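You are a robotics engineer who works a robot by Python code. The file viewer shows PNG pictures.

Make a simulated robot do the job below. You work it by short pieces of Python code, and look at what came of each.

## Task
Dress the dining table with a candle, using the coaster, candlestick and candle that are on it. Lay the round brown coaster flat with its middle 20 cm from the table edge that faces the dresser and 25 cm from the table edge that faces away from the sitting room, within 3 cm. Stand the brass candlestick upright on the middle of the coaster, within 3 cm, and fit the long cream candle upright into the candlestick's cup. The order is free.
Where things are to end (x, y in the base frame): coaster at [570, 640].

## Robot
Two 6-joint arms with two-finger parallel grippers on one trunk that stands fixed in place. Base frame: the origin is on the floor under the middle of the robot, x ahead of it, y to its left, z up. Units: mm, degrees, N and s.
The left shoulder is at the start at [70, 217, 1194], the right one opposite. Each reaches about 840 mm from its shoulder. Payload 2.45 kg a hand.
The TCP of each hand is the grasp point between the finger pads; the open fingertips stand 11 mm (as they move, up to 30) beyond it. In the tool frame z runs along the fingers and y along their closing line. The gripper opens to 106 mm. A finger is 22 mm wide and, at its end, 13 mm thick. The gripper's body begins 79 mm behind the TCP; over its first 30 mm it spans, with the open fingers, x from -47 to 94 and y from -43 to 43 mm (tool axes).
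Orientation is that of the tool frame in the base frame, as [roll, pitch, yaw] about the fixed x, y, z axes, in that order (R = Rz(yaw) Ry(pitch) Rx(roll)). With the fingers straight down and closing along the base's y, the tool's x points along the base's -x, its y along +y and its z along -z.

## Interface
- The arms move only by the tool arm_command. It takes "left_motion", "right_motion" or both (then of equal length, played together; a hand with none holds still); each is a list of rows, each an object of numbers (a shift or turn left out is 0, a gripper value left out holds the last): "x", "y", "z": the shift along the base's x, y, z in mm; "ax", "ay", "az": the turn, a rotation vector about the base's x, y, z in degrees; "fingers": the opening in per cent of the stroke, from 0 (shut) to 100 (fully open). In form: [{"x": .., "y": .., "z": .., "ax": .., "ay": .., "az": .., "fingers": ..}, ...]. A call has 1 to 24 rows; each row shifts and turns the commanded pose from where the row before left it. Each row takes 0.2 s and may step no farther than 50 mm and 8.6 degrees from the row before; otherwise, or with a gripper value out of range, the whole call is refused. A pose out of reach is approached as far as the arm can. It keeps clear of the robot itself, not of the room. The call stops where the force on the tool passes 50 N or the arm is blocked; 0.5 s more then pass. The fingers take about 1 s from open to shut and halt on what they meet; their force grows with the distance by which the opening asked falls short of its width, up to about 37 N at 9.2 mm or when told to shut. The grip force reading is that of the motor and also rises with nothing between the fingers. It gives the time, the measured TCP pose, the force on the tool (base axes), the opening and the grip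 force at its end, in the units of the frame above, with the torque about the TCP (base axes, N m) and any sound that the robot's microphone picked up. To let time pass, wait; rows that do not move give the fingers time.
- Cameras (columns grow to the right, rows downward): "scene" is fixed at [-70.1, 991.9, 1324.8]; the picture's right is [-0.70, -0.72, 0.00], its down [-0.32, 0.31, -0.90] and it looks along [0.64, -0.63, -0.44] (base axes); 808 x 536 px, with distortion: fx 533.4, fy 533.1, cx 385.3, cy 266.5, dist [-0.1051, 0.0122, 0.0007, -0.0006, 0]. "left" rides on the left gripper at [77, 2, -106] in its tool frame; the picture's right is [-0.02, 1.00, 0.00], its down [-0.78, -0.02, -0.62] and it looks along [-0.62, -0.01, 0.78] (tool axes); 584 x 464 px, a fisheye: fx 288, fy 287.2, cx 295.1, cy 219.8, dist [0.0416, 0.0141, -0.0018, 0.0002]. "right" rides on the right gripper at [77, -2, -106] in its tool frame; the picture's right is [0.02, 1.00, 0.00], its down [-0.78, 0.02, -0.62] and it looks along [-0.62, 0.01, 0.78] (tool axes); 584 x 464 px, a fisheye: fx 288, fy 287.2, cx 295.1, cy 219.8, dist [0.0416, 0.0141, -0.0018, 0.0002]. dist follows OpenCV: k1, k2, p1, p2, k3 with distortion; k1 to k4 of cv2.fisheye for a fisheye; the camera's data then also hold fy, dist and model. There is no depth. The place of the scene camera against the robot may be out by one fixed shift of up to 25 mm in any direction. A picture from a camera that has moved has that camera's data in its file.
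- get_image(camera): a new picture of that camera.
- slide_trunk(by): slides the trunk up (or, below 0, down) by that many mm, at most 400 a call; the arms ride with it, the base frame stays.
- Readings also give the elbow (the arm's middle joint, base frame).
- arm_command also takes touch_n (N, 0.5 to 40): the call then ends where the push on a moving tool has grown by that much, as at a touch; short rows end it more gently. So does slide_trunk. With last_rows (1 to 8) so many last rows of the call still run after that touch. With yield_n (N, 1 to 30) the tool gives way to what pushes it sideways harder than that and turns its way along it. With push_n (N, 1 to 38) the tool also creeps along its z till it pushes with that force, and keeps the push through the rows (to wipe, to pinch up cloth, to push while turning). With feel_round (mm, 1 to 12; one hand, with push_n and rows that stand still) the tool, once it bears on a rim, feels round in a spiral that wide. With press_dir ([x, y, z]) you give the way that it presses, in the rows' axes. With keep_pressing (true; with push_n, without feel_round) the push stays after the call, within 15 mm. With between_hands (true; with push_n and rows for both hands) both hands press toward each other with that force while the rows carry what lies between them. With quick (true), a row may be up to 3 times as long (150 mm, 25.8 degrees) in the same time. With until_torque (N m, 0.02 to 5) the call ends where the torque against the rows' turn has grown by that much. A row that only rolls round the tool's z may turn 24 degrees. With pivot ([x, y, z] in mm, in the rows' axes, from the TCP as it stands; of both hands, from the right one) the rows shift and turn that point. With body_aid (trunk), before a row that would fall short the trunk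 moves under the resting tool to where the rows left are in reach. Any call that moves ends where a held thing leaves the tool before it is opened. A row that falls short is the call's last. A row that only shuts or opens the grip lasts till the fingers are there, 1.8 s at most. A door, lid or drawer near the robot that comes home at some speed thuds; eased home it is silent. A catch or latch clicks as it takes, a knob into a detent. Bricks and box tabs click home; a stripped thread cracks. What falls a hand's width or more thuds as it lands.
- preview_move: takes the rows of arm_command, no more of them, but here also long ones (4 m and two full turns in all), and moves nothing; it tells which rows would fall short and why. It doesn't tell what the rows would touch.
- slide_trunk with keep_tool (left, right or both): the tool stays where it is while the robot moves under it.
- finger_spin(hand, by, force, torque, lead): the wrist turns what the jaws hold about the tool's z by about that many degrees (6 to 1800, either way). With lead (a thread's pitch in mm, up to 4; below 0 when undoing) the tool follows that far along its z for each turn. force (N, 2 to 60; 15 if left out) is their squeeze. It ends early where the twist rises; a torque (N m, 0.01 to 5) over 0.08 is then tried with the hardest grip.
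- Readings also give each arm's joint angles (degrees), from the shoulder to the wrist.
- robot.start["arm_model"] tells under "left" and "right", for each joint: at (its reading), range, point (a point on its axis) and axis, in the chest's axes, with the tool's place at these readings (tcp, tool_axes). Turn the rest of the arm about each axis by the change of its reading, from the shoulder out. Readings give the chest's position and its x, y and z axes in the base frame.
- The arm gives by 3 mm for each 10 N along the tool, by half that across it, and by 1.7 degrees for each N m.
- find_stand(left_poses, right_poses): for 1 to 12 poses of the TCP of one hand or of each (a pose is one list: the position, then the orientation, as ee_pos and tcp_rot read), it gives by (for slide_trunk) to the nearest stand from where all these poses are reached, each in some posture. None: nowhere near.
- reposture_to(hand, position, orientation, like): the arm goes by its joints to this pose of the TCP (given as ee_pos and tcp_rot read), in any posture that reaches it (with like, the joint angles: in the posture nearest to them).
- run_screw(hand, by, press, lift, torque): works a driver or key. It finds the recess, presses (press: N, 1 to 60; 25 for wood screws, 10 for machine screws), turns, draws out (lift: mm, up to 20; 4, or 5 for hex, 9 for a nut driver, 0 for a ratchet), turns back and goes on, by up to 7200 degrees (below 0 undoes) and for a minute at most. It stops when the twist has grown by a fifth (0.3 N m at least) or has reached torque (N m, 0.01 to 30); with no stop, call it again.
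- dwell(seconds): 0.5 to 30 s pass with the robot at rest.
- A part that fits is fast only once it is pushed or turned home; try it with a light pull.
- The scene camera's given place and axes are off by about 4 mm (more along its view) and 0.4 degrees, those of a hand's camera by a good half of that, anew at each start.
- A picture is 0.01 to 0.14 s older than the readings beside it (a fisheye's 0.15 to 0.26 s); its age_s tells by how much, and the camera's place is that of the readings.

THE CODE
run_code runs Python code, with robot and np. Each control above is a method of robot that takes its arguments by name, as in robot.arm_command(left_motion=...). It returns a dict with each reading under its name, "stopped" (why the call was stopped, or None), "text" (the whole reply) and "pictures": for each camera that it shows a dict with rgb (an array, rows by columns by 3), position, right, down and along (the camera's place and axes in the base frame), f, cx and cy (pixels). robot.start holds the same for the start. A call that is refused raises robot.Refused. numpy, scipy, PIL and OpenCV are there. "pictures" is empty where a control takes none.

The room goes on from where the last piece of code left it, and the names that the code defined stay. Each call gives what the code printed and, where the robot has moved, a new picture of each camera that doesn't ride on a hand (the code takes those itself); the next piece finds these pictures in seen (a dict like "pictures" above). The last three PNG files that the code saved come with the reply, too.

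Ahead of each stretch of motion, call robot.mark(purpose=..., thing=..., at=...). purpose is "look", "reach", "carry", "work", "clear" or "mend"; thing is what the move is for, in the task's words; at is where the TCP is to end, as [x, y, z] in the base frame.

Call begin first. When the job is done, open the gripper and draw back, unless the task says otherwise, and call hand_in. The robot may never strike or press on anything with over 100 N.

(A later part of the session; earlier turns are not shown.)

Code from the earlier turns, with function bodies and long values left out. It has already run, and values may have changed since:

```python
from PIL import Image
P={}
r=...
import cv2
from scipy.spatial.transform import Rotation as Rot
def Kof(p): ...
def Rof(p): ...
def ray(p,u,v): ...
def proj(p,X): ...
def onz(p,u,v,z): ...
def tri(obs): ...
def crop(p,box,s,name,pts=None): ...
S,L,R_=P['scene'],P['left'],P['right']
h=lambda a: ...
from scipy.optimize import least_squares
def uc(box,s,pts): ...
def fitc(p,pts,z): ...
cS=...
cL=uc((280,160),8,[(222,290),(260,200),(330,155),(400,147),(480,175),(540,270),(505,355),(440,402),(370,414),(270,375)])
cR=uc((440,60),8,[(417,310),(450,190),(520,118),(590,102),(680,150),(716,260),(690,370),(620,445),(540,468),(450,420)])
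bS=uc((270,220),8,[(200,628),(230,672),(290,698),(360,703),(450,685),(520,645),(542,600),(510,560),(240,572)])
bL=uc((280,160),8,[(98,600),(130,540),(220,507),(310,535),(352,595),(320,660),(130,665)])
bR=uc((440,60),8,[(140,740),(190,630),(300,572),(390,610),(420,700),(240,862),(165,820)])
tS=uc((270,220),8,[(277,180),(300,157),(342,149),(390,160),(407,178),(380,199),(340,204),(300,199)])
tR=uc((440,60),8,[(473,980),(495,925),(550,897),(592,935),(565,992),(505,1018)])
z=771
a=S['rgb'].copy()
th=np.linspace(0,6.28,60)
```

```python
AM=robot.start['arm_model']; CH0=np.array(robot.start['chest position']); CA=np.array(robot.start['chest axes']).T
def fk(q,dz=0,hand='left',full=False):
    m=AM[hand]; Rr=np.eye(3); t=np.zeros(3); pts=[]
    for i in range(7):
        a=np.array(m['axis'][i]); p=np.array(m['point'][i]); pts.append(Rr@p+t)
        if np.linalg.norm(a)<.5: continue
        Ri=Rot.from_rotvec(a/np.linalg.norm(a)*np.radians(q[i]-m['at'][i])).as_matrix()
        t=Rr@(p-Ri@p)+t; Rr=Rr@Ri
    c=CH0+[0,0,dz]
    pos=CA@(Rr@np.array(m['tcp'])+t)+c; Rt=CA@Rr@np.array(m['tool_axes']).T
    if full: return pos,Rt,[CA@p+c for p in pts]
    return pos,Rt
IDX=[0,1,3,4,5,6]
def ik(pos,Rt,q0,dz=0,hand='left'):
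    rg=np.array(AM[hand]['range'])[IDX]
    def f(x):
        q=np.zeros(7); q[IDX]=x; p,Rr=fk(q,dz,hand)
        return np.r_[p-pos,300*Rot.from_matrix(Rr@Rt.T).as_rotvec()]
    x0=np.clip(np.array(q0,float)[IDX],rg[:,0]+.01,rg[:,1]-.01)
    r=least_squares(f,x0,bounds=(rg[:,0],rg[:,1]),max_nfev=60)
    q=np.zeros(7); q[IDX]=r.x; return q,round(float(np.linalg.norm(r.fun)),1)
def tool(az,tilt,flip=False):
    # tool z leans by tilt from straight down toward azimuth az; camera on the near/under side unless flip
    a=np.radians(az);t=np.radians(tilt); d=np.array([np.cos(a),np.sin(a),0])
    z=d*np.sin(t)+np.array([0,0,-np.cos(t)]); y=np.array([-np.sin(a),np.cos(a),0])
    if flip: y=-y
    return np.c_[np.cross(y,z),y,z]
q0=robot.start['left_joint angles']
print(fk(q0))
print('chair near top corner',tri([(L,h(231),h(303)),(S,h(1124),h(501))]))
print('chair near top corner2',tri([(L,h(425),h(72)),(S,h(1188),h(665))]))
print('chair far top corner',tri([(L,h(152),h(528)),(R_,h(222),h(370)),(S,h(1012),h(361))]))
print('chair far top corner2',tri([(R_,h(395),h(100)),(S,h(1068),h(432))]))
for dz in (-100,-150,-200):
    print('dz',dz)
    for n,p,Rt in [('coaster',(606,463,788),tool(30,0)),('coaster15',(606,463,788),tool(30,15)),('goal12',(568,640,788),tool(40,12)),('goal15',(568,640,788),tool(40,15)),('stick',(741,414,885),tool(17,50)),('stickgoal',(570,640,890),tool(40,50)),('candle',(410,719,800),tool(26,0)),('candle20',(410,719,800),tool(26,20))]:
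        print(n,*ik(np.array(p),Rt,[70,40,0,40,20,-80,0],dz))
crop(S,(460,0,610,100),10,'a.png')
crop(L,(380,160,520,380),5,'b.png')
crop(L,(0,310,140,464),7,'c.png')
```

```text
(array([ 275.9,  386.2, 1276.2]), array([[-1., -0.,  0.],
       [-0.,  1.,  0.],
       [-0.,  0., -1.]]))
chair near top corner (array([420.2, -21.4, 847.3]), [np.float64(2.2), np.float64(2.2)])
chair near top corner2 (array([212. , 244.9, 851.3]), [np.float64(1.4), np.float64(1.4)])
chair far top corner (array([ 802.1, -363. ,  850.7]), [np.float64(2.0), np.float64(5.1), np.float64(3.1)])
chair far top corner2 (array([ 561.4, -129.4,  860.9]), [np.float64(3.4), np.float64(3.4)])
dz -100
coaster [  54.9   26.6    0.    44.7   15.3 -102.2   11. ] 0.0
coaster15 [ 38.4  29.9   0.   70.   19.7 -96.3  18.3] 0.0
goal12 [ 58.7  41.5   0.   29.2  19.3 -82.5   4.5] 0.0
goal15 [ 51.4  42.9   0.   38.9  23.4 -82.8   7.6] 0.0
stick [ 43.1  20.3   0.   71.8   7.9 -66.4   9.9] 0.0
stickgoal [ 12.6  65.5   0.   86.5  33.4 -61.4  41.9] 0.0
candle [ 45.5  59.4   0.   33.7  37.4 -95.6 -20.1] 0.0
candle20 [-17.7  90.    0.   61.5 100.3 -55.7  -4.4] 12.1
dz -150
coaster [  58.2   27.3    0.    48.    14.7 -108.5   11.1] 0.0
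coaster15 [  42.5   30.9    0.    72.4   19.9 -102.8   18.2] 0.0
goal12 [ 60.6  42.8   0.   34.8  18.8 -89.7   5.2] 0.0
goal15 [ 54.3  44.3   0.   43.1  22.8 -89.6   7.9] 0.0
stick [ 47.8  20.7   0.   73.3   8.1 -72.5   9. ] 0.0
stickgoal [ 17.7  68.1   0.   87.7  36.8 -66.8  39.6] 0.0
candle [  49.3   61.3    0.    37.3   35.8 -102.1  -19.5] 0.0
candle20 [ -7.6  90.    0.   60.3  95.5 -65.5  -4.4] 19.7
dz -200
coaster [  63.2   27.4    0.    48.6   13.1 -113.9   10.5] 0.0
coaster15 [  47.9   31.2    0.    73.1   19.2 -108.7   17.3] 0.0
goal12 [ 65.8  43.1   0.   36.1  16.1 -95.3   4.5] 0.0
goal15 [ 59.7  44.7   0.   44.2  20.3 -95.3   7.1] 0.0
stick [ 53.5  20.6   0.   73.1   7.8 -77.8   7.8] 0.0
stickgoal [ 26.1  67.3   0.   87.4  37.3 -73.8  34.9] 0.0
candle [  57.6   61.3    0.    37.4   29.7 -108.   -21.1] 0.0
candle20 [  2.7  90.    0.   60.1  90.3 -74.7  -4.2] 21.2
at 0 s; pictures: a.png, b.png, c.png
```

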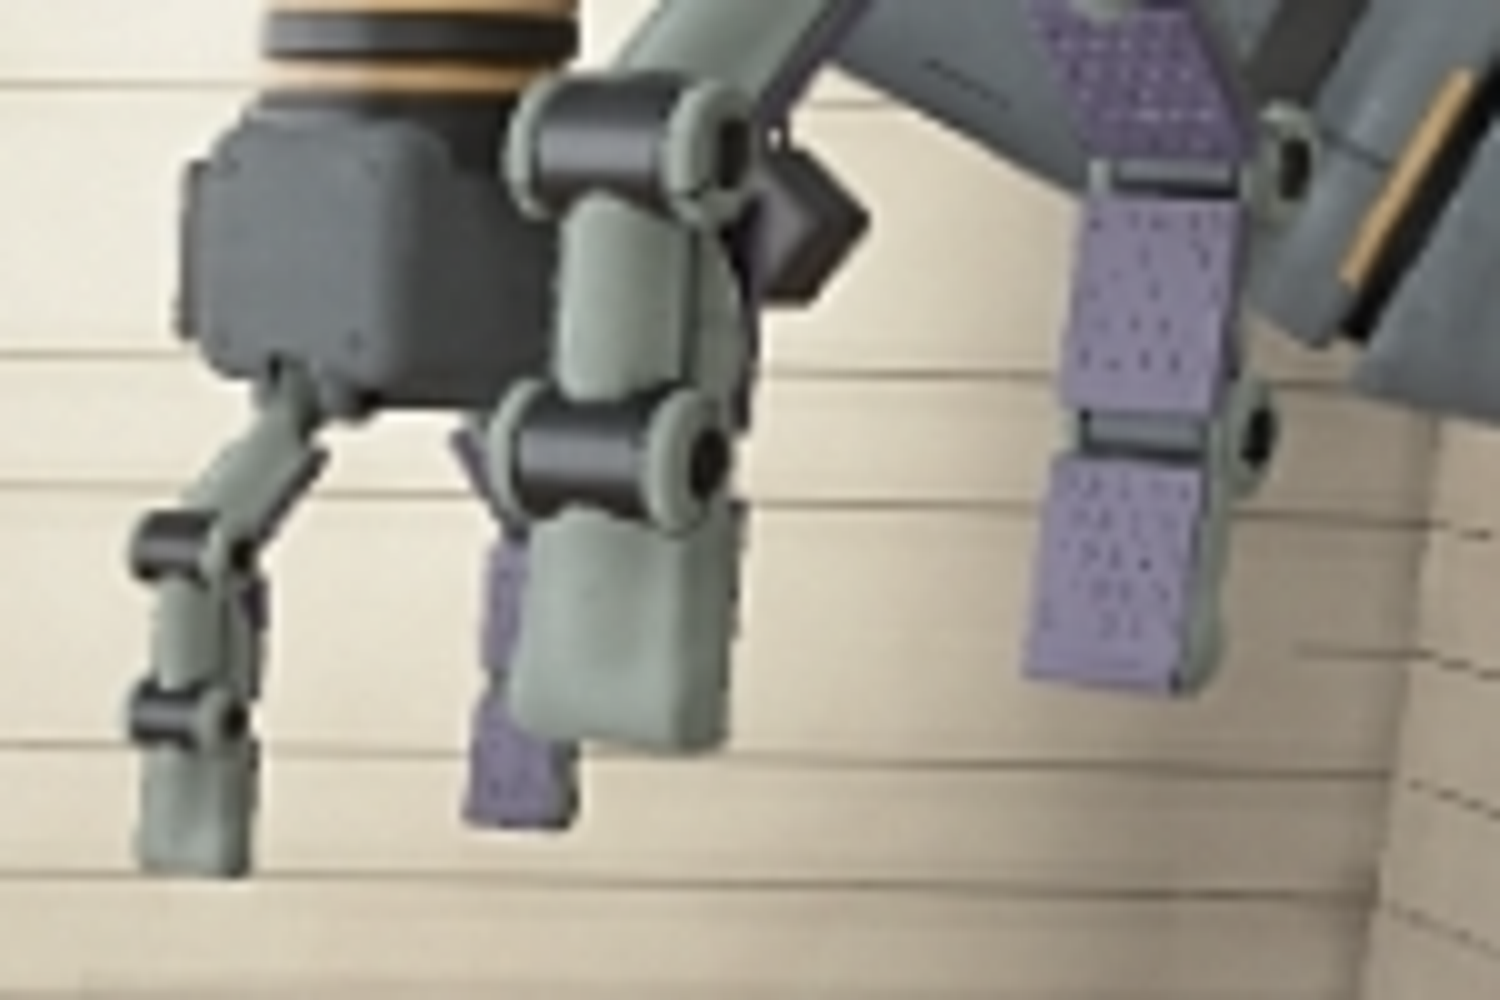

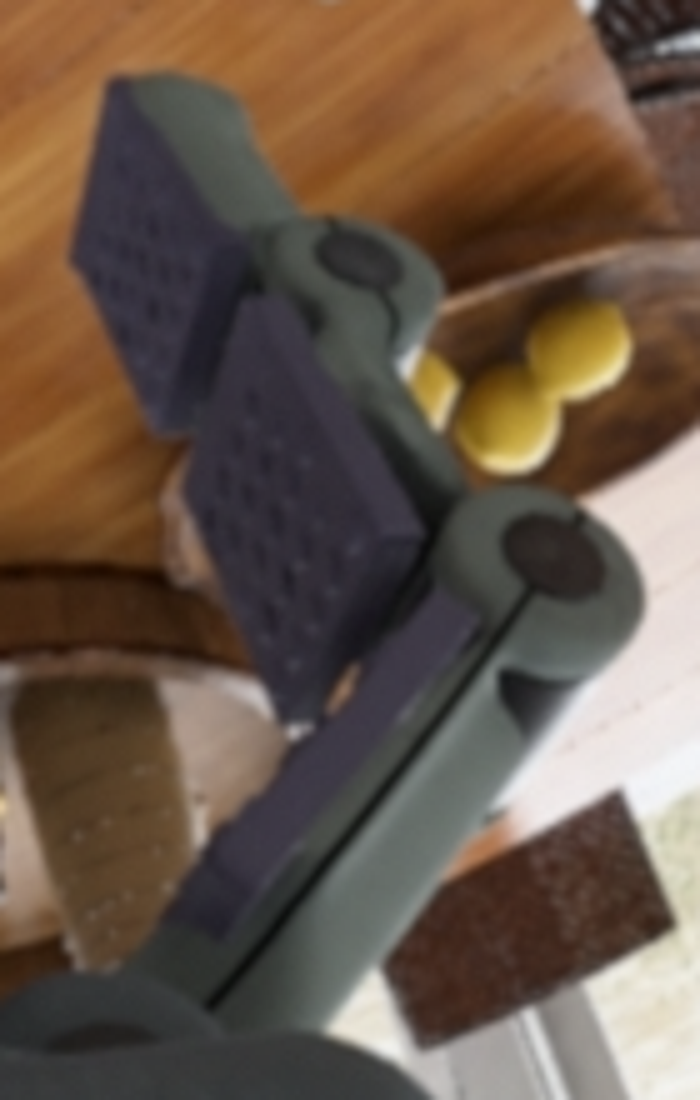

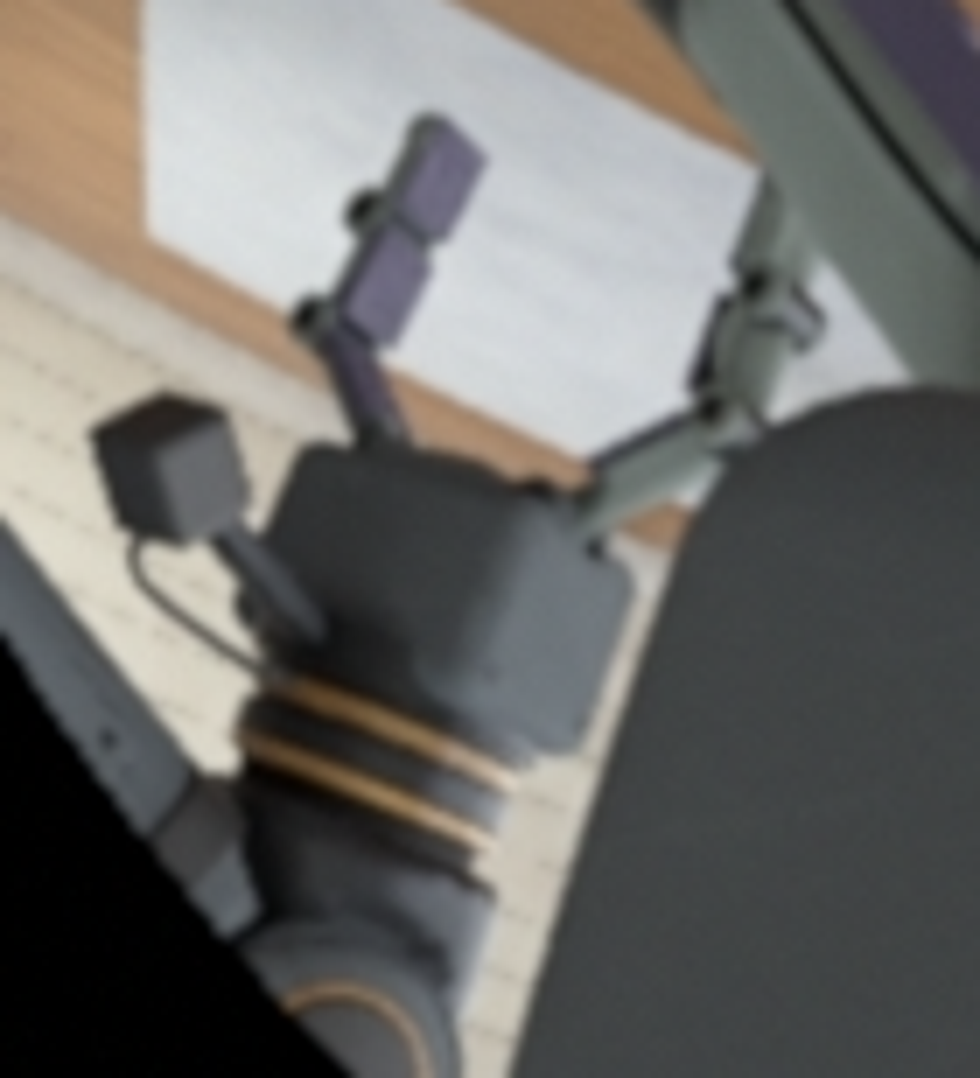

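```python
def show(n,p,Rt,dz,q0=[60,40,0,40,20,-80,0]):
    q,e=ik(np.array(p,float),Rt,q0,dz); _,_,pts=fk(q,dz,full=True)
    print(n,q,e,'elbow',pts[3],'wrist',pts[5]); return q
for dz in (-50,-100,-150,-190):
    print('dz',dz)
    for t in (0,3,6,9):
        show(f'goal{t}',(570,640,788),tool(40,t),dz)
    show('coaster',(606,463,788),tool(30,0),dz)
    show('coaster up',(606,463,850),tool(30,0),dz)
    for t in (20,30,45): 
        show(f'stick{t}',(741,414,895),tool(17,t),dz); show(f'stickgoal{t}',(570,640,900),tool(40,t),dz)
    show('candle',(410,719,800),tool(26,0),dz)
    show('candleflip',(410,719,800),tool(26,0,True),dz,[60,40,0,40,20,-80,150])
    for az in (40,55,70,85):
        show(f'ins{az}',(570,640,1000),tool(az,90),dz,[20,40,0,90,20,-30,0])
```

```text
293.3  406.  1078.9] wrist [ 534.6  610.1 1008.9]
goal6 [ 66.2  39.3   0.   10.9  14.7 -74.2   1.2] 20.0 elbow [ 293.1  405.8 1077.7] wrist [ 534.2  609.8 1006.5]
goal9 [ 65.9  39.2   0.   10.9  14.9 -71.9   1.2] 11.3 elbow [ 292.9  405.6 1076.4] wrist [ 533.7  609.4 1003.7]
coaster [ 53.7  25.5   0.   38.1  14.8 -94.4  10.1] 0.0 elbow [ 304.3  345.7 1008.5] wrist [ 606.  463. 1005.]
coaster up [  55.5   26.8    0.    45.8   15.2 -103.8   11.1] 0.0 elbow [ 306.   351.8 1017.7] wrist [ 606.  463. 1067.]
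stick20 [ 79.8  16.3   0.   10.9   2.5 -70.8   1.1] 2.9 elbow [ 356.7  300.9 1122. ] wrist [ 666.7  391.3 1098.7]
stickgoal20 [ 47.7  46.6   0.   52.9  26.7 -88.5  11.9] 0.0 elbow [ 241.4  433.7 1027.8] wrist [ 513.2  592.3 1103.9]
stick30 [ 58.8  17.7   0.   46.2   7.2 -76.1   4.3] 0.0 elbow [ 328.2  307.9 1022. ] wrist [ 637.3  382.3 1082.9]
stickgoal30 [ 33.7  51.8   0.   67.4  32.9 -80.2  20.6] 0.0 elbow [ 196.9  451.4 1006.9] wrist [ 486.9  570.3 1088. ]
stick45 [ 44.   19.3   0.   65.5   8.1 -66.    8.8] 0.0 elbow [286.8 315.8 962.2] wrist [ 594.3  369.1 1048.5]
stickgoal45 [ 15.6  59.6   0.   81.3  32.8 -63.3  36. ] 0.0 elbow [ 139.3  474.2 1006.6] wrist [ 452.5  541.4 1053.5]
candle [ 48.1  56.1   0.   23.8  33.7 -87.7 -23.4] 0.0 elbow [ 213.7  464.4 1054.5] wrist [ 410.  719. 1017.]
candleflip [ 48.1  56.1   0.   23.9  33.7 -87.7 156.6] 0.0 elbow [ 213.6  464.4 1054.5] wrist [ 409.9  719.  1017. ]
ins40 [ -9.9  73.5   0.   95.7 -25.4 -46.1 101.5] 0.0 elbow [  84.8  502.8 1055.1] wrist [ 403.8  500.5 1000.1]
ins55 [  7.6  51.9   0.   92.9 -31.8 -57.8  78.9] 0.0 elbow [123.9 451.6 965.4] wrist [ 445.6  462.2 1000.1]
ins70 [ 20.7  37.5   0.   84.4 -46.7 -67.4  72.5] 0.0 elbow [181.3 398.7 933.2] wrist [ 495.8  436.1 1000.1]
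ins85 [ 33.5  28.2   0.   69.8 -61.9 -75.8  74.2] 0.0 elbow [239.7 358.  941.1] wrist [ 551.1  423.8 1000.1]
dz -100
goal0 [ 72.3  40.    0.   10.9  11.2 -83.8   0.8] 30.6 elbow [ 296.6  408.7 1052.5] wrist [ 541.4  615.8 1008.1]
goal3 [ 72.1  40.    0.   10.9  11.3 -81.7   0.8] 21.5 elbow [ 296.5  408.6 1051.8] wrist [ 541.2  615.7 1006.5]
goal6 [ 71.9  39.9   0.   10.9  11.4 -79.5   0.8] 12.5 elbow [ 296.4  408.6 1050.9] wrist [ 541.   615.5 1004.7]
goal9 [ 71.7  39.9   0.   10.9  11.5 -77.3   0.9] 3.6 elbow [ 296.2  408.5 1049.9] wrist [ 540.7  615.4 1002.5]
coaster [  54.9   26.6    0.    44.7   15.3 -102.2   11. ] 0.0 elbow [305.  350.9 964.9] wrist [ 606.  463. 1005.]
coaster up [  59.3   27.4    0.    48.4   14.5 -109.9   11. ] 0.0 elbow [312.6 354.3 984. ] wrist [ 606.  463. 1067.]
stick20 [ 84.6  16.3   0.   10.9   1.2 -75.5   0.9] 1.6 elbow [ 357.5  301.1 1096. ] wrist [ 668.2  391.8 1098.7]
stickgoal20 [ 53.6  46.9   0.   53.5  24.4 -94.3  10.6] 0.0 elbow [251.4 434.9 996.7] wrist [ 513.2  592.3 1103.9]
stick30 [ 62.8  17.9   0.   48.    6.6 -81.8   3.9] 0.0 elbow [335.8 309.  990.6] wrist [ 637.3  382.3 1082.9]
stickgoal30 [ 39.3  52.7   0.   68.5  32.2 -86.5  19.3] 0.0 elbow [207.5 454.2 972.9] wrist [ 486.9  570.3 1088. ]
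stick45 [ 48.   19.9   0.   68.    8.3 -72.3   8.2] 0.0 elbow [298.  318.6 928.1] wrist [ 594.3  369.1 1048.5]
stickgoal45 [ 19.7  62.8   0.   83.4  35.9 -68.8  34.9] 0.0 elbow [144.  482.1 975.3] wrist [ 452.5  541.4 1053.5]
candle [ 45.5  59.4   0.   33.7  37.4 -95.6 -20.1] 0.0 elbow [ 198.9  473.7 1008.6] wrist [ 410.  719. 1017.]
candleflip [ 45.5  59.5   0.   33.7  37.4 -95.6 159.9] 0.0 elbow [ 198.8  473.8 1008.6] wrist [ 409.9  719.  1017. ]
ins40 [-15.7  90.    0.   98.1 -15.7 -50.8 110.5] 5.8 elbow [  98.7  515.1 1085.6] wrist [409.9 498.9 997.9]
ins55 [ 10.1  57.2   0.   96.4 -24.2 -61.4  74.6] 0.0 elbow [127.5 467.7 940. ] wrist [ 445.6  462.2 1000.1]
ins70 [ 24.   40.2   0.   88.  -41.8 -70.3  66.1] 0.0 elbow [189.7 409.6 897.9] wrist [ 495.8  436.1 1000.1]
ins85 [ 36.5  29.7   0.   73.8 -59.3 -77.4  67.3] 0.0 elbow [247.8 365.1 903.4] wrist [ 551.1  423.8 1000.1]
dz -150
goal0 [ 78.   40.4   0.   10.9   7.7 -88.8   0.5] 26.6 elbow [ 298.3  410.2 1025.5] wrist [ 545.   618.9 1006. ]
goal3 [ 77.9  40.4   0.   10.9   7.7 -86.7   0.5] 17.4 elbow [ 298.3  410.2 1025.1] wrist [ 544.9  618.9 1005.1]
goal6 [ 77.8  40.3   0.   10.9   7.8 -84.6   0.5] 8.3 elbow [ 298.2  410.2 1024.5] wrist [ 544.9  618.8 1003.9]
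goal9 [ 73.2  40.7   0.   17.3  10.7 -85.3   1.3] 0.0 elbow [ 294.8  411.6 1006.8] wrist [ 544.   618.2 1002.3]
coaster [  58.2   27.3    0.    48.    14.7 -108.5   11.1] 0.0 elbow [310.8 353.9 929.5] wrist [ 606.  463. 1005.]
coaster up [  64.6   27.4    0.    48.4   12.6 -115.    10.3] 0.0 elbow [321.7 354.3 956.8] wrist [ 606.  463. 1067.]
stick20 [ 89.3  16.3   0.   10.9  -0.1 -79.9   0.8] 3.6 elbow [ 356.4  300.8 1069.8] wrist [ 665.9  391.1 1098.2]
stickgoal20 [ 61.4  46.2   0.   52.   20.1 -99.3   8.3] 0.0 elbow [265.4 432.1 970.7] wrist [ 513.2  592.3 1103.9]
stick30 [ 68.3  17.8   0.   47.3   5.5 -86.4   3.2] 0.0 elbow [344.5 308.6 966.2] wrist [ 637.3  382.3 1082.9]
stickgoal30 [ 46.9  52.1   0.   67.8  29.4 -92.6  16.7] 0.0 elbow [223.9 452.4 940.5] wrist [ 486.9  570.3 1088. ]
stick45 [ 53.   20.    0.   68.7   8.  -78.    7.3] 0.0 elbow [311.5 319.4 899. ] wrist [ 594.3  369.1 1048.5]
stickgoal45 [ 26.4  63.6   0.   83.8  36.9 -75.2  32. ] 0.0 elbow [155.5 484.  938. ] wrist [ 452.5  541.4 1053.5]
candle [  49.3   61.3    0.    37.3   35.8 -102.1  -19.5] 0.0 elbow [198.  478.4 972.6] wrist [ 410.  719. 1017.]
candleflip [  49.3   61.3    0.    37.3   35.8 -102.1  160.5] 0.0 elbow [197.9 478.5 972.6] wrist [ 409.9  719.  1017. ]
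ins40 [ -7.5  90.    0.   98.6  -7.7 -50.4  99.9] 14.8 elbow [  99.5  515.1 1039.7] wrist [419.9 496.1 997.4]
ins55 [ 14.4  61.1   0.   98.4 -17.6 -64.2  69.6] 0.0 elbow [134.6 477.9 911.4] wrist [ 445.6  462.2 1000.1]
ins70 [ 28.8  42.    0.   90.1 -38.1 -72.6  59.7] 0.0 elbow [202.8 416.4 863.8] wrist [ 495.8  436.1 1000.1]
ins85 [ 40.8  30.7   0.   76.1 -57.6 -78.5  60.8] 0.0 elbow [260.  369.4 869.3] wrist [ 551.1  423.8 1000.1]
dz -190
goal0 [ 82.7  40.4   0.   10.9   4.7 -92.4   0.2] 25.6 elbow [ 298.7  410.5 1004.1] wrist [ 545.9  619.6 1004.7]
goal3 [ 82.6  40.4   0.   10.9   4.8 -90.4   0.2] 16.4 elbow [ 298.7  410.5 1003.9] wrist [ 545.9  619.6 1004.2]
goal6 [ 82.5  40.4   0.   10.9   4.8 -88.4   0.2] 7.3 elbow [ 298.7  410.6 1003.5] wrist [ 545.8  619.7 1003.5]
goal9 [ 75.6  41.1   0.   20.8   9.3 -90.7   1.4] 0.0 elbow [294.9 413.1 976.4] wrist [ 544.   618.2 1002.3]
coaster [  62.1   27.4    0.    48.7   13.6 -112.9   10.7] 0.0 elbow [317.5 354.6 906. ] wrist [ 606.  463. 1005.]
coaster up [  73.8   26.3    0.    39.5    7.9 -115.     7.9] 10.1 elbow [334.8 349.3 957.3] wrist [ 616.   467.8 1065.3]
stick20 [ 93.1  16.1   0.   10.9  -1.1 -83.    0.7] 7.4 elbow [ 354.2  300.2 1048.4] wrist [ 661.5  389.8 1096.9]
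stickgoal20 [  68.8   44.8    0.    49.    15.2 -102.5    5.8] 0.0 elbow [277.8 427.3 955. ] wrist [ 513.2  592.3 1103.9]
stick30 [ 73.6  17.5   0.   44.9   4.2 -89.1   2.5] 0.0 elbow [350.9 307.1 951.9] wrist [ 637.3  382.3 1082.9]
stickgoal30 [ 54.2  50.7   0.   66.   25.6 -97.2  13.8] 0.0 elbow [240.6 447.7 917.4] wrist [ 486.9  570.3 1088. ]
stick45 [ 57.8  19.9   0.   68.    7.4 -81.9   6.4] 0.0 elbow [322.9 318.6 879.4] wrist [ 594.3  369.1 1048.5]
stickgoal45 [ 33.6  62.3   0.   83.1  35.7 -80.9  28.4] 0.0 elbow [171.4 481.  904.7] wrist [ 452.5  541.4 1053.5]
candle [  55.6   61.5    0.    37.7   31.3 -106.9  -20.6] 0.0 elbow [204.3 478.9 947.6] wrist [ 410.  719. 1017.]
candleflip [  55.5   61.5    0.    37.7   31.3 -106.9  159.4] 0.0 elbow [204.2 478.9 947.6] wrist [ 409.9  719.  1017. ]
ins40 [ -0.6  90.    0.   98.8  -0.6 -50.2  90.8] 17.3 elbow [  99.8  515.1 1003.3] wrist [422.9 495.2 999.8]
ins55 [ 19.5  62.3   0.   99.  -13.4 -66.   64.2] 0.0 elbow [144.3 480.9 882.9] wrist [ 445.6  462.2 1000.1]
ins70 [ 33.7  42.5   0.   90.6 -36.  -73.9  54.3] 0.0 elbow [216.6 418.4 837.2] wrist [ 495.8  436.1 1000. ]
ins85 [ 45.2  31.    0.   76.7 -56.9 -79.   55.9] 0.0 elbow [272.1 370.7 844.7] wrist [ 551.1  423.8 1000. ]
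at 0 s; pictures: none, as the robot has not moved
```

```python
last=robot.start
def Rcur(r=None,hand='left'): return Rot.from_euler('xyz',(r or last)[hand+'_tcp_rot'],degrees=True).as_matrix()
def pcur(r=None,hand='left'): return np.array((r or last)[hand+'_ee_pos'],float)
def rpy(Rm): return Rot.from_matrix(Rm).as_euler('xyz',degrees=True).tolist()
def row(dp,rv=(0,0,0),f=None):
    d=dict(zip(['x','y','z','ax','ay','az'],[float(v) for v in list(dp)+list(rv)]))
    if f is not None: d['fingers']=float(f)
    return d
Rc=tool(30,11)
tipoff=np.array([5.5,0,14.5])
pg=np.array([607,463,773.])-Rc@tipoff
ppre=pg+[0,0,50+110]
print(pg,ppre)
rv=Rot.from_matrix(Rc@Rcur().T).as_rotvec(degrees=True)
print(robot.preview_move(left_motion=[row(ppre-pcur(),rv)])['text'])
qpre=show('pre',ppre,Rc,0)
show('g',pg,Rc,-110)
Rg=tool(40,11); show('goal',np.array([570,640,773.])-Rg@tipoff,Rg,-110)
for s in np.linspace(0,1,11):
    q=np.array(q0)*(1-s)+qpre*s; p,Rr,pts=fk(q,0,full=True); print(round(s,1),p,Rr[:,2]*10,pts[3])
```

```text
[609.3 464.3 788.3] [609.3 464.3 948.3]
left hand would fall short: row 1 (row 1: joint 2 at its end (1 is at the shoulder); short by 41.0 mm and 3.0 degrees; another posture of the arm reaches the last pose; with body_aid the robot looks for a place from which the rows are in reach)
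pre [  48.1   29.7    0.    65.9   18.3 -105.7   15.8] 0.0 elbow [ 282.6  364.9 1043.1] wrist [ 573.5  443.6 1161.3]
g [ 43.9  29.    0.   63.8  18.6 -99.5  16. ] 0.0 elbow [272.  361.7 916.3] wrist [ 573.5  443.6 1001.3]
goal [ 66.9  40.5   0.   19.4  14.3 -80.4   2.2] 0.0 elbow [ 290.   410.9 1022.2] wrist [ 540.3  615.1 1001.3]
0.0 [ 275.9  386.2 1276.2] [  0.   0. -10.] [  -8.7  456.7 1354.7]
0.1 [ 313.2  426.9 1271.1] [ 1.3  0.  -9.9] [  13.4  483.  1318.8]
0.2 [ 350.8  465.5 1259.5] [ 2.4  0.  -9.7] [  39.4  501.8 1280.8]
0.3 [ 388.4  500.3 1240.2] [ 3.2  0.  -9.5] [  68.6  512.5 1242.2]
0.4 [ 425.7  529.  1212.4] [ 3.7  0.1 -9.3] [ 100.2  514.8 1204.1]
0.5 [ 462.3  549.1 1176.5] [ 3.9  0.1 -9.2] [ 133.2  508.7 1167.6]
0.6 [ 497.7  558.3 1133.7] [ 3.8  0.2 -9.2] [ 166.7  494.2 1133.9]
0.7 [ 531.1  554.7 1086.4] [ 3.6  0.3 -9.3] [ 199.4  471.9 1103.8]
0.8 [ 561.5  537.5 1037.5] [ 3.1  0.5 -9.5] [ 230.4  442.3 1078.3]
0.9 [587.8 506.9 990.4] [ 2.4  0.7 -9.7] [ 258.4  406.3 1057.9]
1.0 [609.3 464.3 948.3] [ 1.7  1.  -9.8] [ 282.6  364.9 1043.1]
at 0 s; pictures: scene
```

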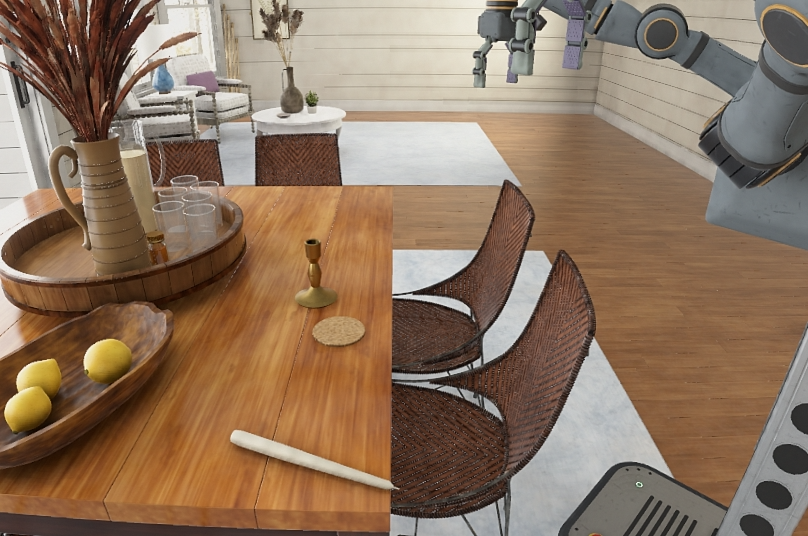

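```python
def st(r):
    global last
    last=r
    print('stopped',r['stopped'],'t',r['time'],'pos',r['left_ee_pos'],'rot',r['left_tcp_rot'],'F',r['left_wrist_force'],'T',r['left_torque'],'w',r['left_width'],'g',r['left_grip_force'],'q',r['left_joint angles'])
    for l in r['text'].splitlines():
        if not l.startswith(('left_','right_','time','chest','trunk')): print('  >',l)
def img(c): return robot.get_image(camera=c)['pictures'][c]
def save(p,name,s=2): Image.fromarray(p['rgb']).resize((p['rgb'].shape[1]*s,p['rgb'].shape[0]*s),Image.BICUBIC).save(name)
robot.mark(purpose='reach',thing='round brown coaster',at=pg.round().tolist())
st(robot.reposture_to(hand='left',position=ppre.tolist(),orientation=rpy(Rc),like=qpre.tolist()))
L1=img('left'); save(L1,'a.png')
if last['stopped'] is None and np.linalg.norm(pcur()-ppre)<8:
    st(robot.slide_trunk(by=-110))
    L2=img('left'); save(L2,'b.png'); R2=img('right'); save(R2,'c.png')
print(last['text'])
```

```text
stopped None t 4.0 pos [608.9, 464.9, 948.8] rot [-179.9, 10.8, -149.6] F [-0.9, -0.2, -0.3] T [0.01, 0.0, -0.03] w 106.0 g 0.1 q [46.8, 30.2, 0.0, 67.4, 19.2, -105.9, 16.6]
stopped None t 6.1 pos [609.6, 464.9, 840.3] rot [-179.9, 10.9, -149.6] F [0.0, 0.3, -0.3] T [-0.02, 0.03, 0.03] w 106.0 g 0.1 q [47.1, 30.2, 0.0, 67.2, 19.1, -105.9, 16.5]
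time: 6.1
left_ee_pos: [609.6, 464.9, 840.3]
left_tcp_rot: [-179.9, 10.9, -149.6]
left_wrist_force: [0.0, 0.3, -0.3]
left_torque: [-0.02, 0.03, 0.03]
left_width: 106.0
left_grip_force: 0.1
left_joint angles: [47.1, 30.2, 0.0, 67.2, 19.1, -105.9, 16.5]
left_elbow: [275.4, 365.8, 930.4]
right_ee_pos: [607.1, 17.7, 1092.0]
right_tcp_rot: [-180.0, -0.1, -180.0]
right_wrist_force: [0.4, 0.0, -1.3]
right_torque: [-0.05, 0.01, -0.01]
right_width: 105.9
right_grip_force: 0.1
right_joint angles: [107.9, -22.1, 0.0, 8.2, 7.2, -114.6, 24.2]
right_elbow: [320.1, -105.3, 1195.6]
trunk travel left (down, up): [-556.0, 384.0]
chest position: [4.0, 2.4, 1088.8]
chest axes: [[1.0, 0.0, -0.0035], [0.0, 1.0, -0.0016], [0.0035, 0.0016, 1.0]]
at 6 s; pictures: scene, a.png, b.png, c.png
```

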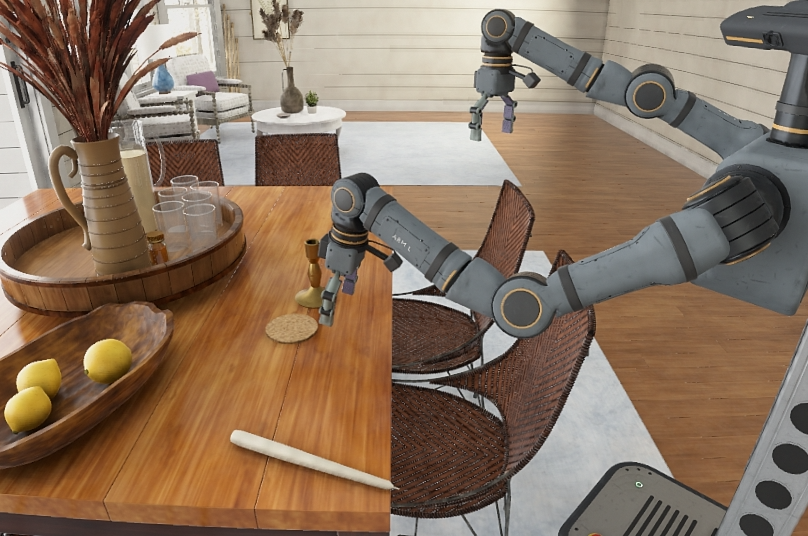

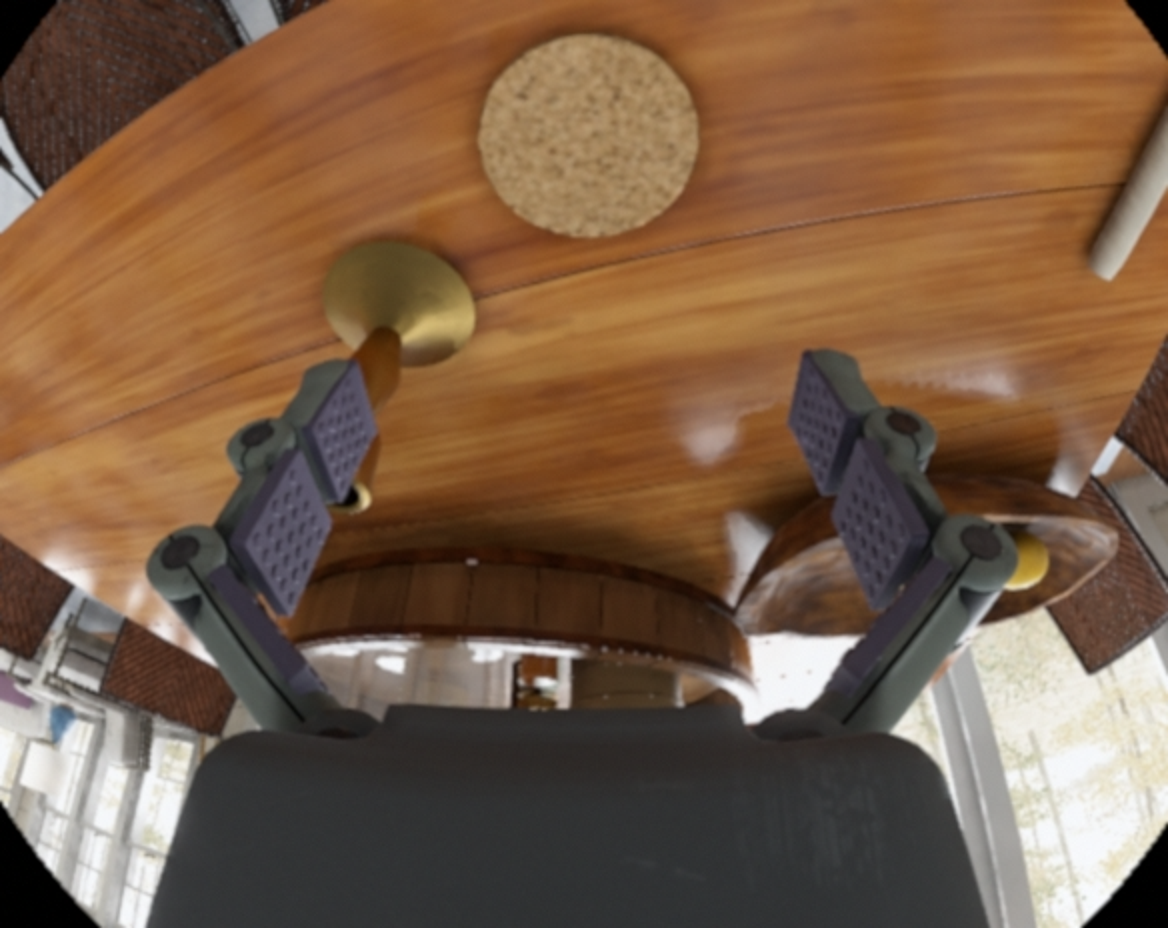

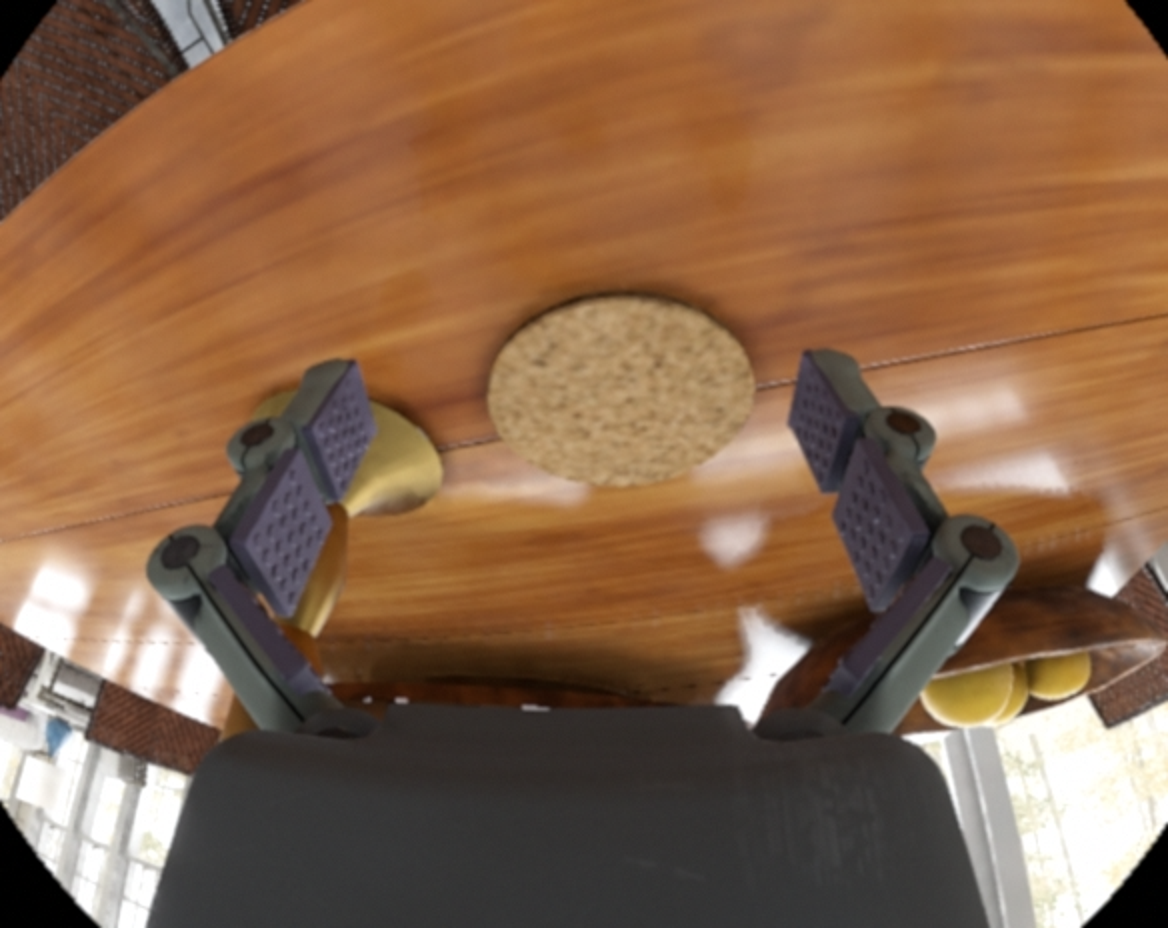

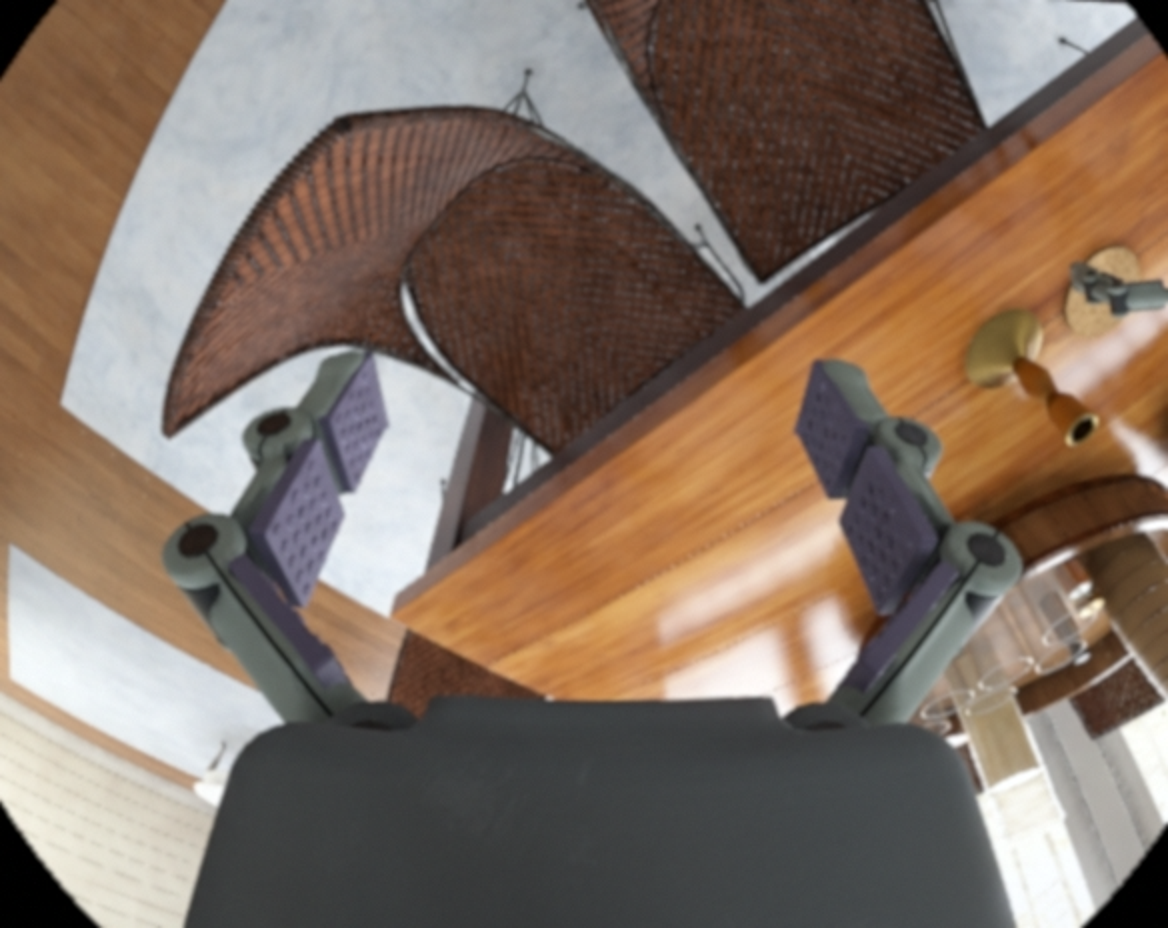

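```python
from scipy.ndimage import map_coordinates, gaussian_filter
S2=img('scene'); L3=img('left')
def edgefit(p,c,r,z,w=8,ch=None,n=72,angs=None,sign=1):
    lab=cv2.cvtColor(p['rgb'],cv2.COLOR_RGB2LAB).astype(float)
    A=gaussian_filter(lab[...,1] if ch is None else ch,0.7)
    c=np.array(c,float)
    for it in range(3):
        pts=[]
        for a in (np.linspace(0,2*np.pi,n,endpoint=False) if angs is None else angs):
            rr=np.linspace(r-w,r+w,81); X=np.c_[c[0]+rr*np.cos(a),c[1]+rr*np.sin(a),0*rr+z]
            uv=proj(p,X); v=map_coordinates(A,[uv[:,1],uv[:,0]],order=1); g=sign*np.gradient(gaussian_filter(v,3))
            pts.append(X[np.argmax(g),:2])
        pts=np.array(pts)
        f=least_squares(lambda q:np.linalg.norm(pts-q[:2],axis=1)-q[2],[*c,r],loss='soft_l1',f_scale=.5)
        c,r=f.x[:2],f.x[2]
    return c,round(2*r,1),round(float(np.median(np.abs(f.fun))),2),proj(p,np.c_[pts,np.full(len(pts),z)])
for z in (772,776,780):
    print(z,'L1',edgefit(L1,(607,463),50,z)[:3],'L0',edgefit(L,(607,463),50,z)[:3],'S0',edgefit(S,(605,462),50,z)[:3])
    c=onz(L3,h(622),h(390),z)[:2]
    print('  L2',edgefit(L2,c,50,z,w=12)[:3],'L3',edgefit(L3,c,50,z,w=12)[:3],'S2',edgefit(S2,onz(S2,292,328,z)[:2],50,z)[:3])
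e=edgefit(L3,c,50,776,w=12)
crop(L3,(150,130,440,260),5,'a.png',e[3])
d=np.abs(S2['rgb'].astype(int)-S['rgb']).sum(2).clip(0,255).astype(np.uint8); Image.fromarray(d).save('b.png')
Rt=Rcur(); pt=pcur()
print('cam in tool',Rt.T@(L3['position']-pt))
tips=np.array([[sx*11,sy*53,11] for sx in (1,-1) for sy in (1,-1)])
print(proj(L3,pt+tips@Rt.T))
crop(L3,(140,160,450,260),5,'c.png',proj(L3,pt+tips@Rt.T))
```

```text
772 L1 (array([611.2, 463.6]), np.float64(103.5), 0.2) L0 (array([609.2, 462.9]), np.float64(101.9), 0.5) S0 (array([605.5, 461.4]), np.float64(102.6), 0.99)
  L2 (array([659.7, 507.1]), np.float64(105.6), 0.61) L3 (array([650.8, 502.8]), np.float64(107.6), 5.77) S2 (array([675.5, 519.6]), np.float64(101.4), 0.82)
776 L1 (array([609.9, 462.9]), np.float64(101.9), 0.2) L0 (array([606.5, 462.4]), np.float64(101.2), 0.42) S0 (array([600.6, 465.3]), np.float64(101.9), 1.0)
  L2 (array([656.3, 504.8]), np.float64(102.9), 0.58) L3 (array([647. , 500.1]), np.float64(108.2), 5.06) S2 (array([670.1, 523. ]), np.float64(100.7), 0.82)
780 L1 (array([608.6, 462.2]), np.float64(100.3), 0.2) L0 (array([603.9, 462. ]), np.float64(100.5), 0.42) S0 (array([595.7, 469.1]), np.float64(101.1), 1.02)
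  L2 (array([652.8, 502.5]), np.float64(100.1), 0.63) L3 (array([641.1, 499.7]), np.float64(101.2), 4.97) S2 (array([664.7, 526.5]), np.float64(99.9), 0.82)
cam in tool [  77.3    2.4 -104.4]
[[404.2 177.2]
 [183.7 181.9]
 [396.2 213.7]
 [193.8 217.7]]
at 6 s; pictures: a.png, b.png, c.png
```

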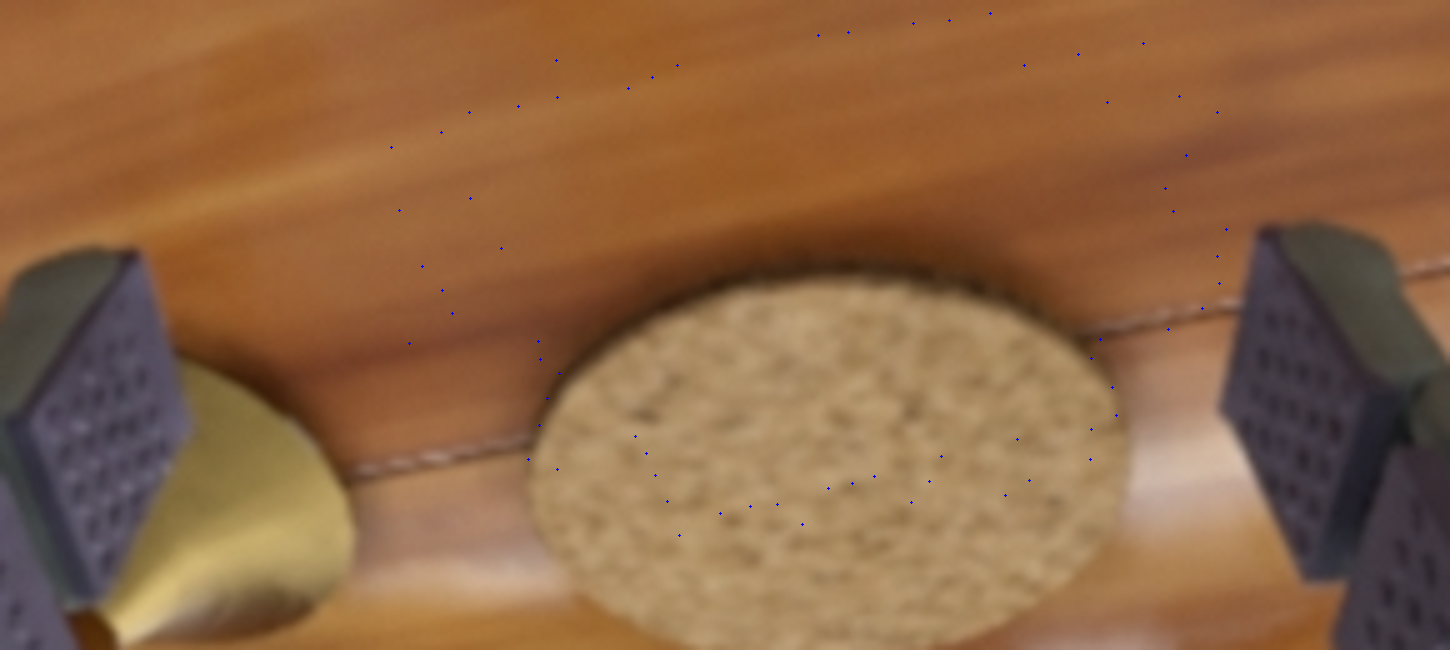

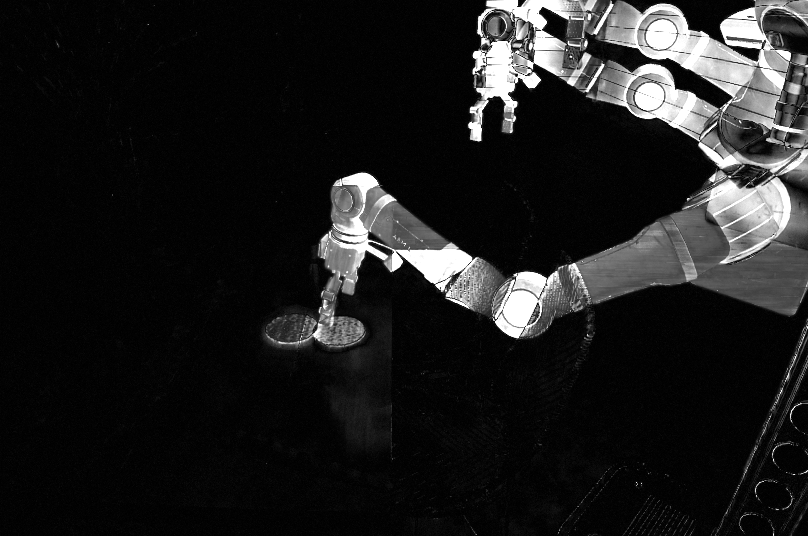

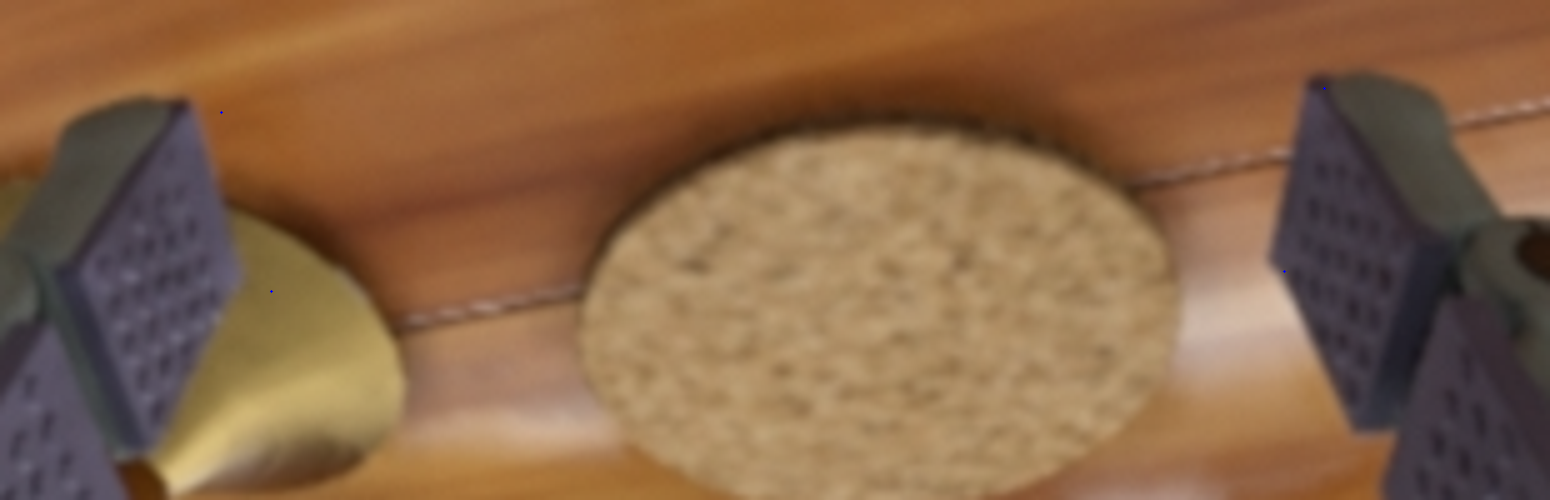

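```python
L4=img('left'); S4=img('scene')
obs=np.array([(401.5,175.5),(177.1,179.5),(393.9,211.5),(188.1,214.9)])
RCT=Rt.T@Rof(L3)   # camera axes in tool frame
def adj(p,x):
    q=dict(p); Rc_=Rof(p); q['position']=p['position']+Rc_@x[:3]
    Rn=Rc_@Rot.from_rotvec(x[3:],degrees=True).as_matrix(); q['right'],q['down'],q['along']=Rn.T; return q
f=least_squares(lambda x:np.r_[(proj(adj(L3,x),pt+tips@Rt.T)-obs).ravel()/.7,x[:3]/2.3,x[3:]/.22],np.zeros(6))
XL=f.x; print(np.round(XL*10),f.fun[:8]*.7)
for z in (776,778,780,782):
    print(z,'L3',edgefit(adj(L3,XL),(673,523),50,z)[:3],'L4',edgefit(adj(L4,XL),(673,523),50,z)[:3],'S4',edgefit(S4,(668,524),50,z)[:3])
    print('   L1',edgefit(adj(L1,XL),(609,463),50,z)[:3],'L0',edgefit(adj(L,XL),(607,463),50,z)[:3],'R0',edgefit(R_,(607,466),50,z)[:3])
e=edgefit(adj(L4,XL),(673,523),50,778)
crop(L4,(230,160,400,290),7,'a.png',e[3])
crop(S4,(250,300,350,360),12,'b.png')
```

```text
[22.  7. 24. -1.  1. -1.] [ 0.  -0.9  0.5 -0.3 -0.3  0.5 -0.   0.7]
776 L3 (array([681.2, 528.3]), np.float64(104.3), 0.83) L4 (array([681.3, 528.4]), np.float64(104.6), 0.83) S4 (array([670.2, 523.2]), np.float64(101.3), 0.82)
   L1 (array([610.9, 465.9]), np.float64(101.6), 0.2) L0 (array([608.7, 465.1]), np.float64(101.1), 0.44) R0 (array([608.6, 466.3]), np.float64(100.8), 0.41)
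778 L3 (array([679.2, 526.9]), np.float64(102.8), 0.83) L4 (array([679.2, 527.1]), np.float64(103.3), 0.87) S4 (array([667.5, 524.9]), np.float64(101.0), 0.8)
   L1 (array([610.3, 465.5]), np.float64(100.8), 0.19) L0 (array([607.3, 464.9]), np.float64(100.7), 0.58) R0 (array([608.3, 464.6]), np.float64(100.4), 0.43)
780 L3 (array([677.1, 525.5]), np.float64(101.5), 0.78) L4 (array([677.2, 525.7]), np.float64(101.9), 0.75) S4 (array([664.8, 526.6]), np.float64(100.6), 0.8)
   L1 (array([609.6, 465.2]), np.float64(100.0), 0.2) L0 (array([606. , 464.6]), np.float64(100.4), 0.41) R0 (array([608. , 462.9]), np.float64(100.0), 0.42)
782 L3 (array([675.1, 524.1]), np.float64(100.1), 0.79) L4 (array([675.2, 524.3]), np.float64(100.5), 0.8) S4 (array([662.1, 528.3]), np.float64(100.2), 0.8)
   L1 (array([609. , 464.8]), np.float64(99.2), 0.2) L0 (array([604.7, 464.4]), np.float64(100.1), 0.5) R0 (array([607.7, 461.2]), np.float64(99.7), 0.43)
at 6 s; pictures: a.png, b.png
```

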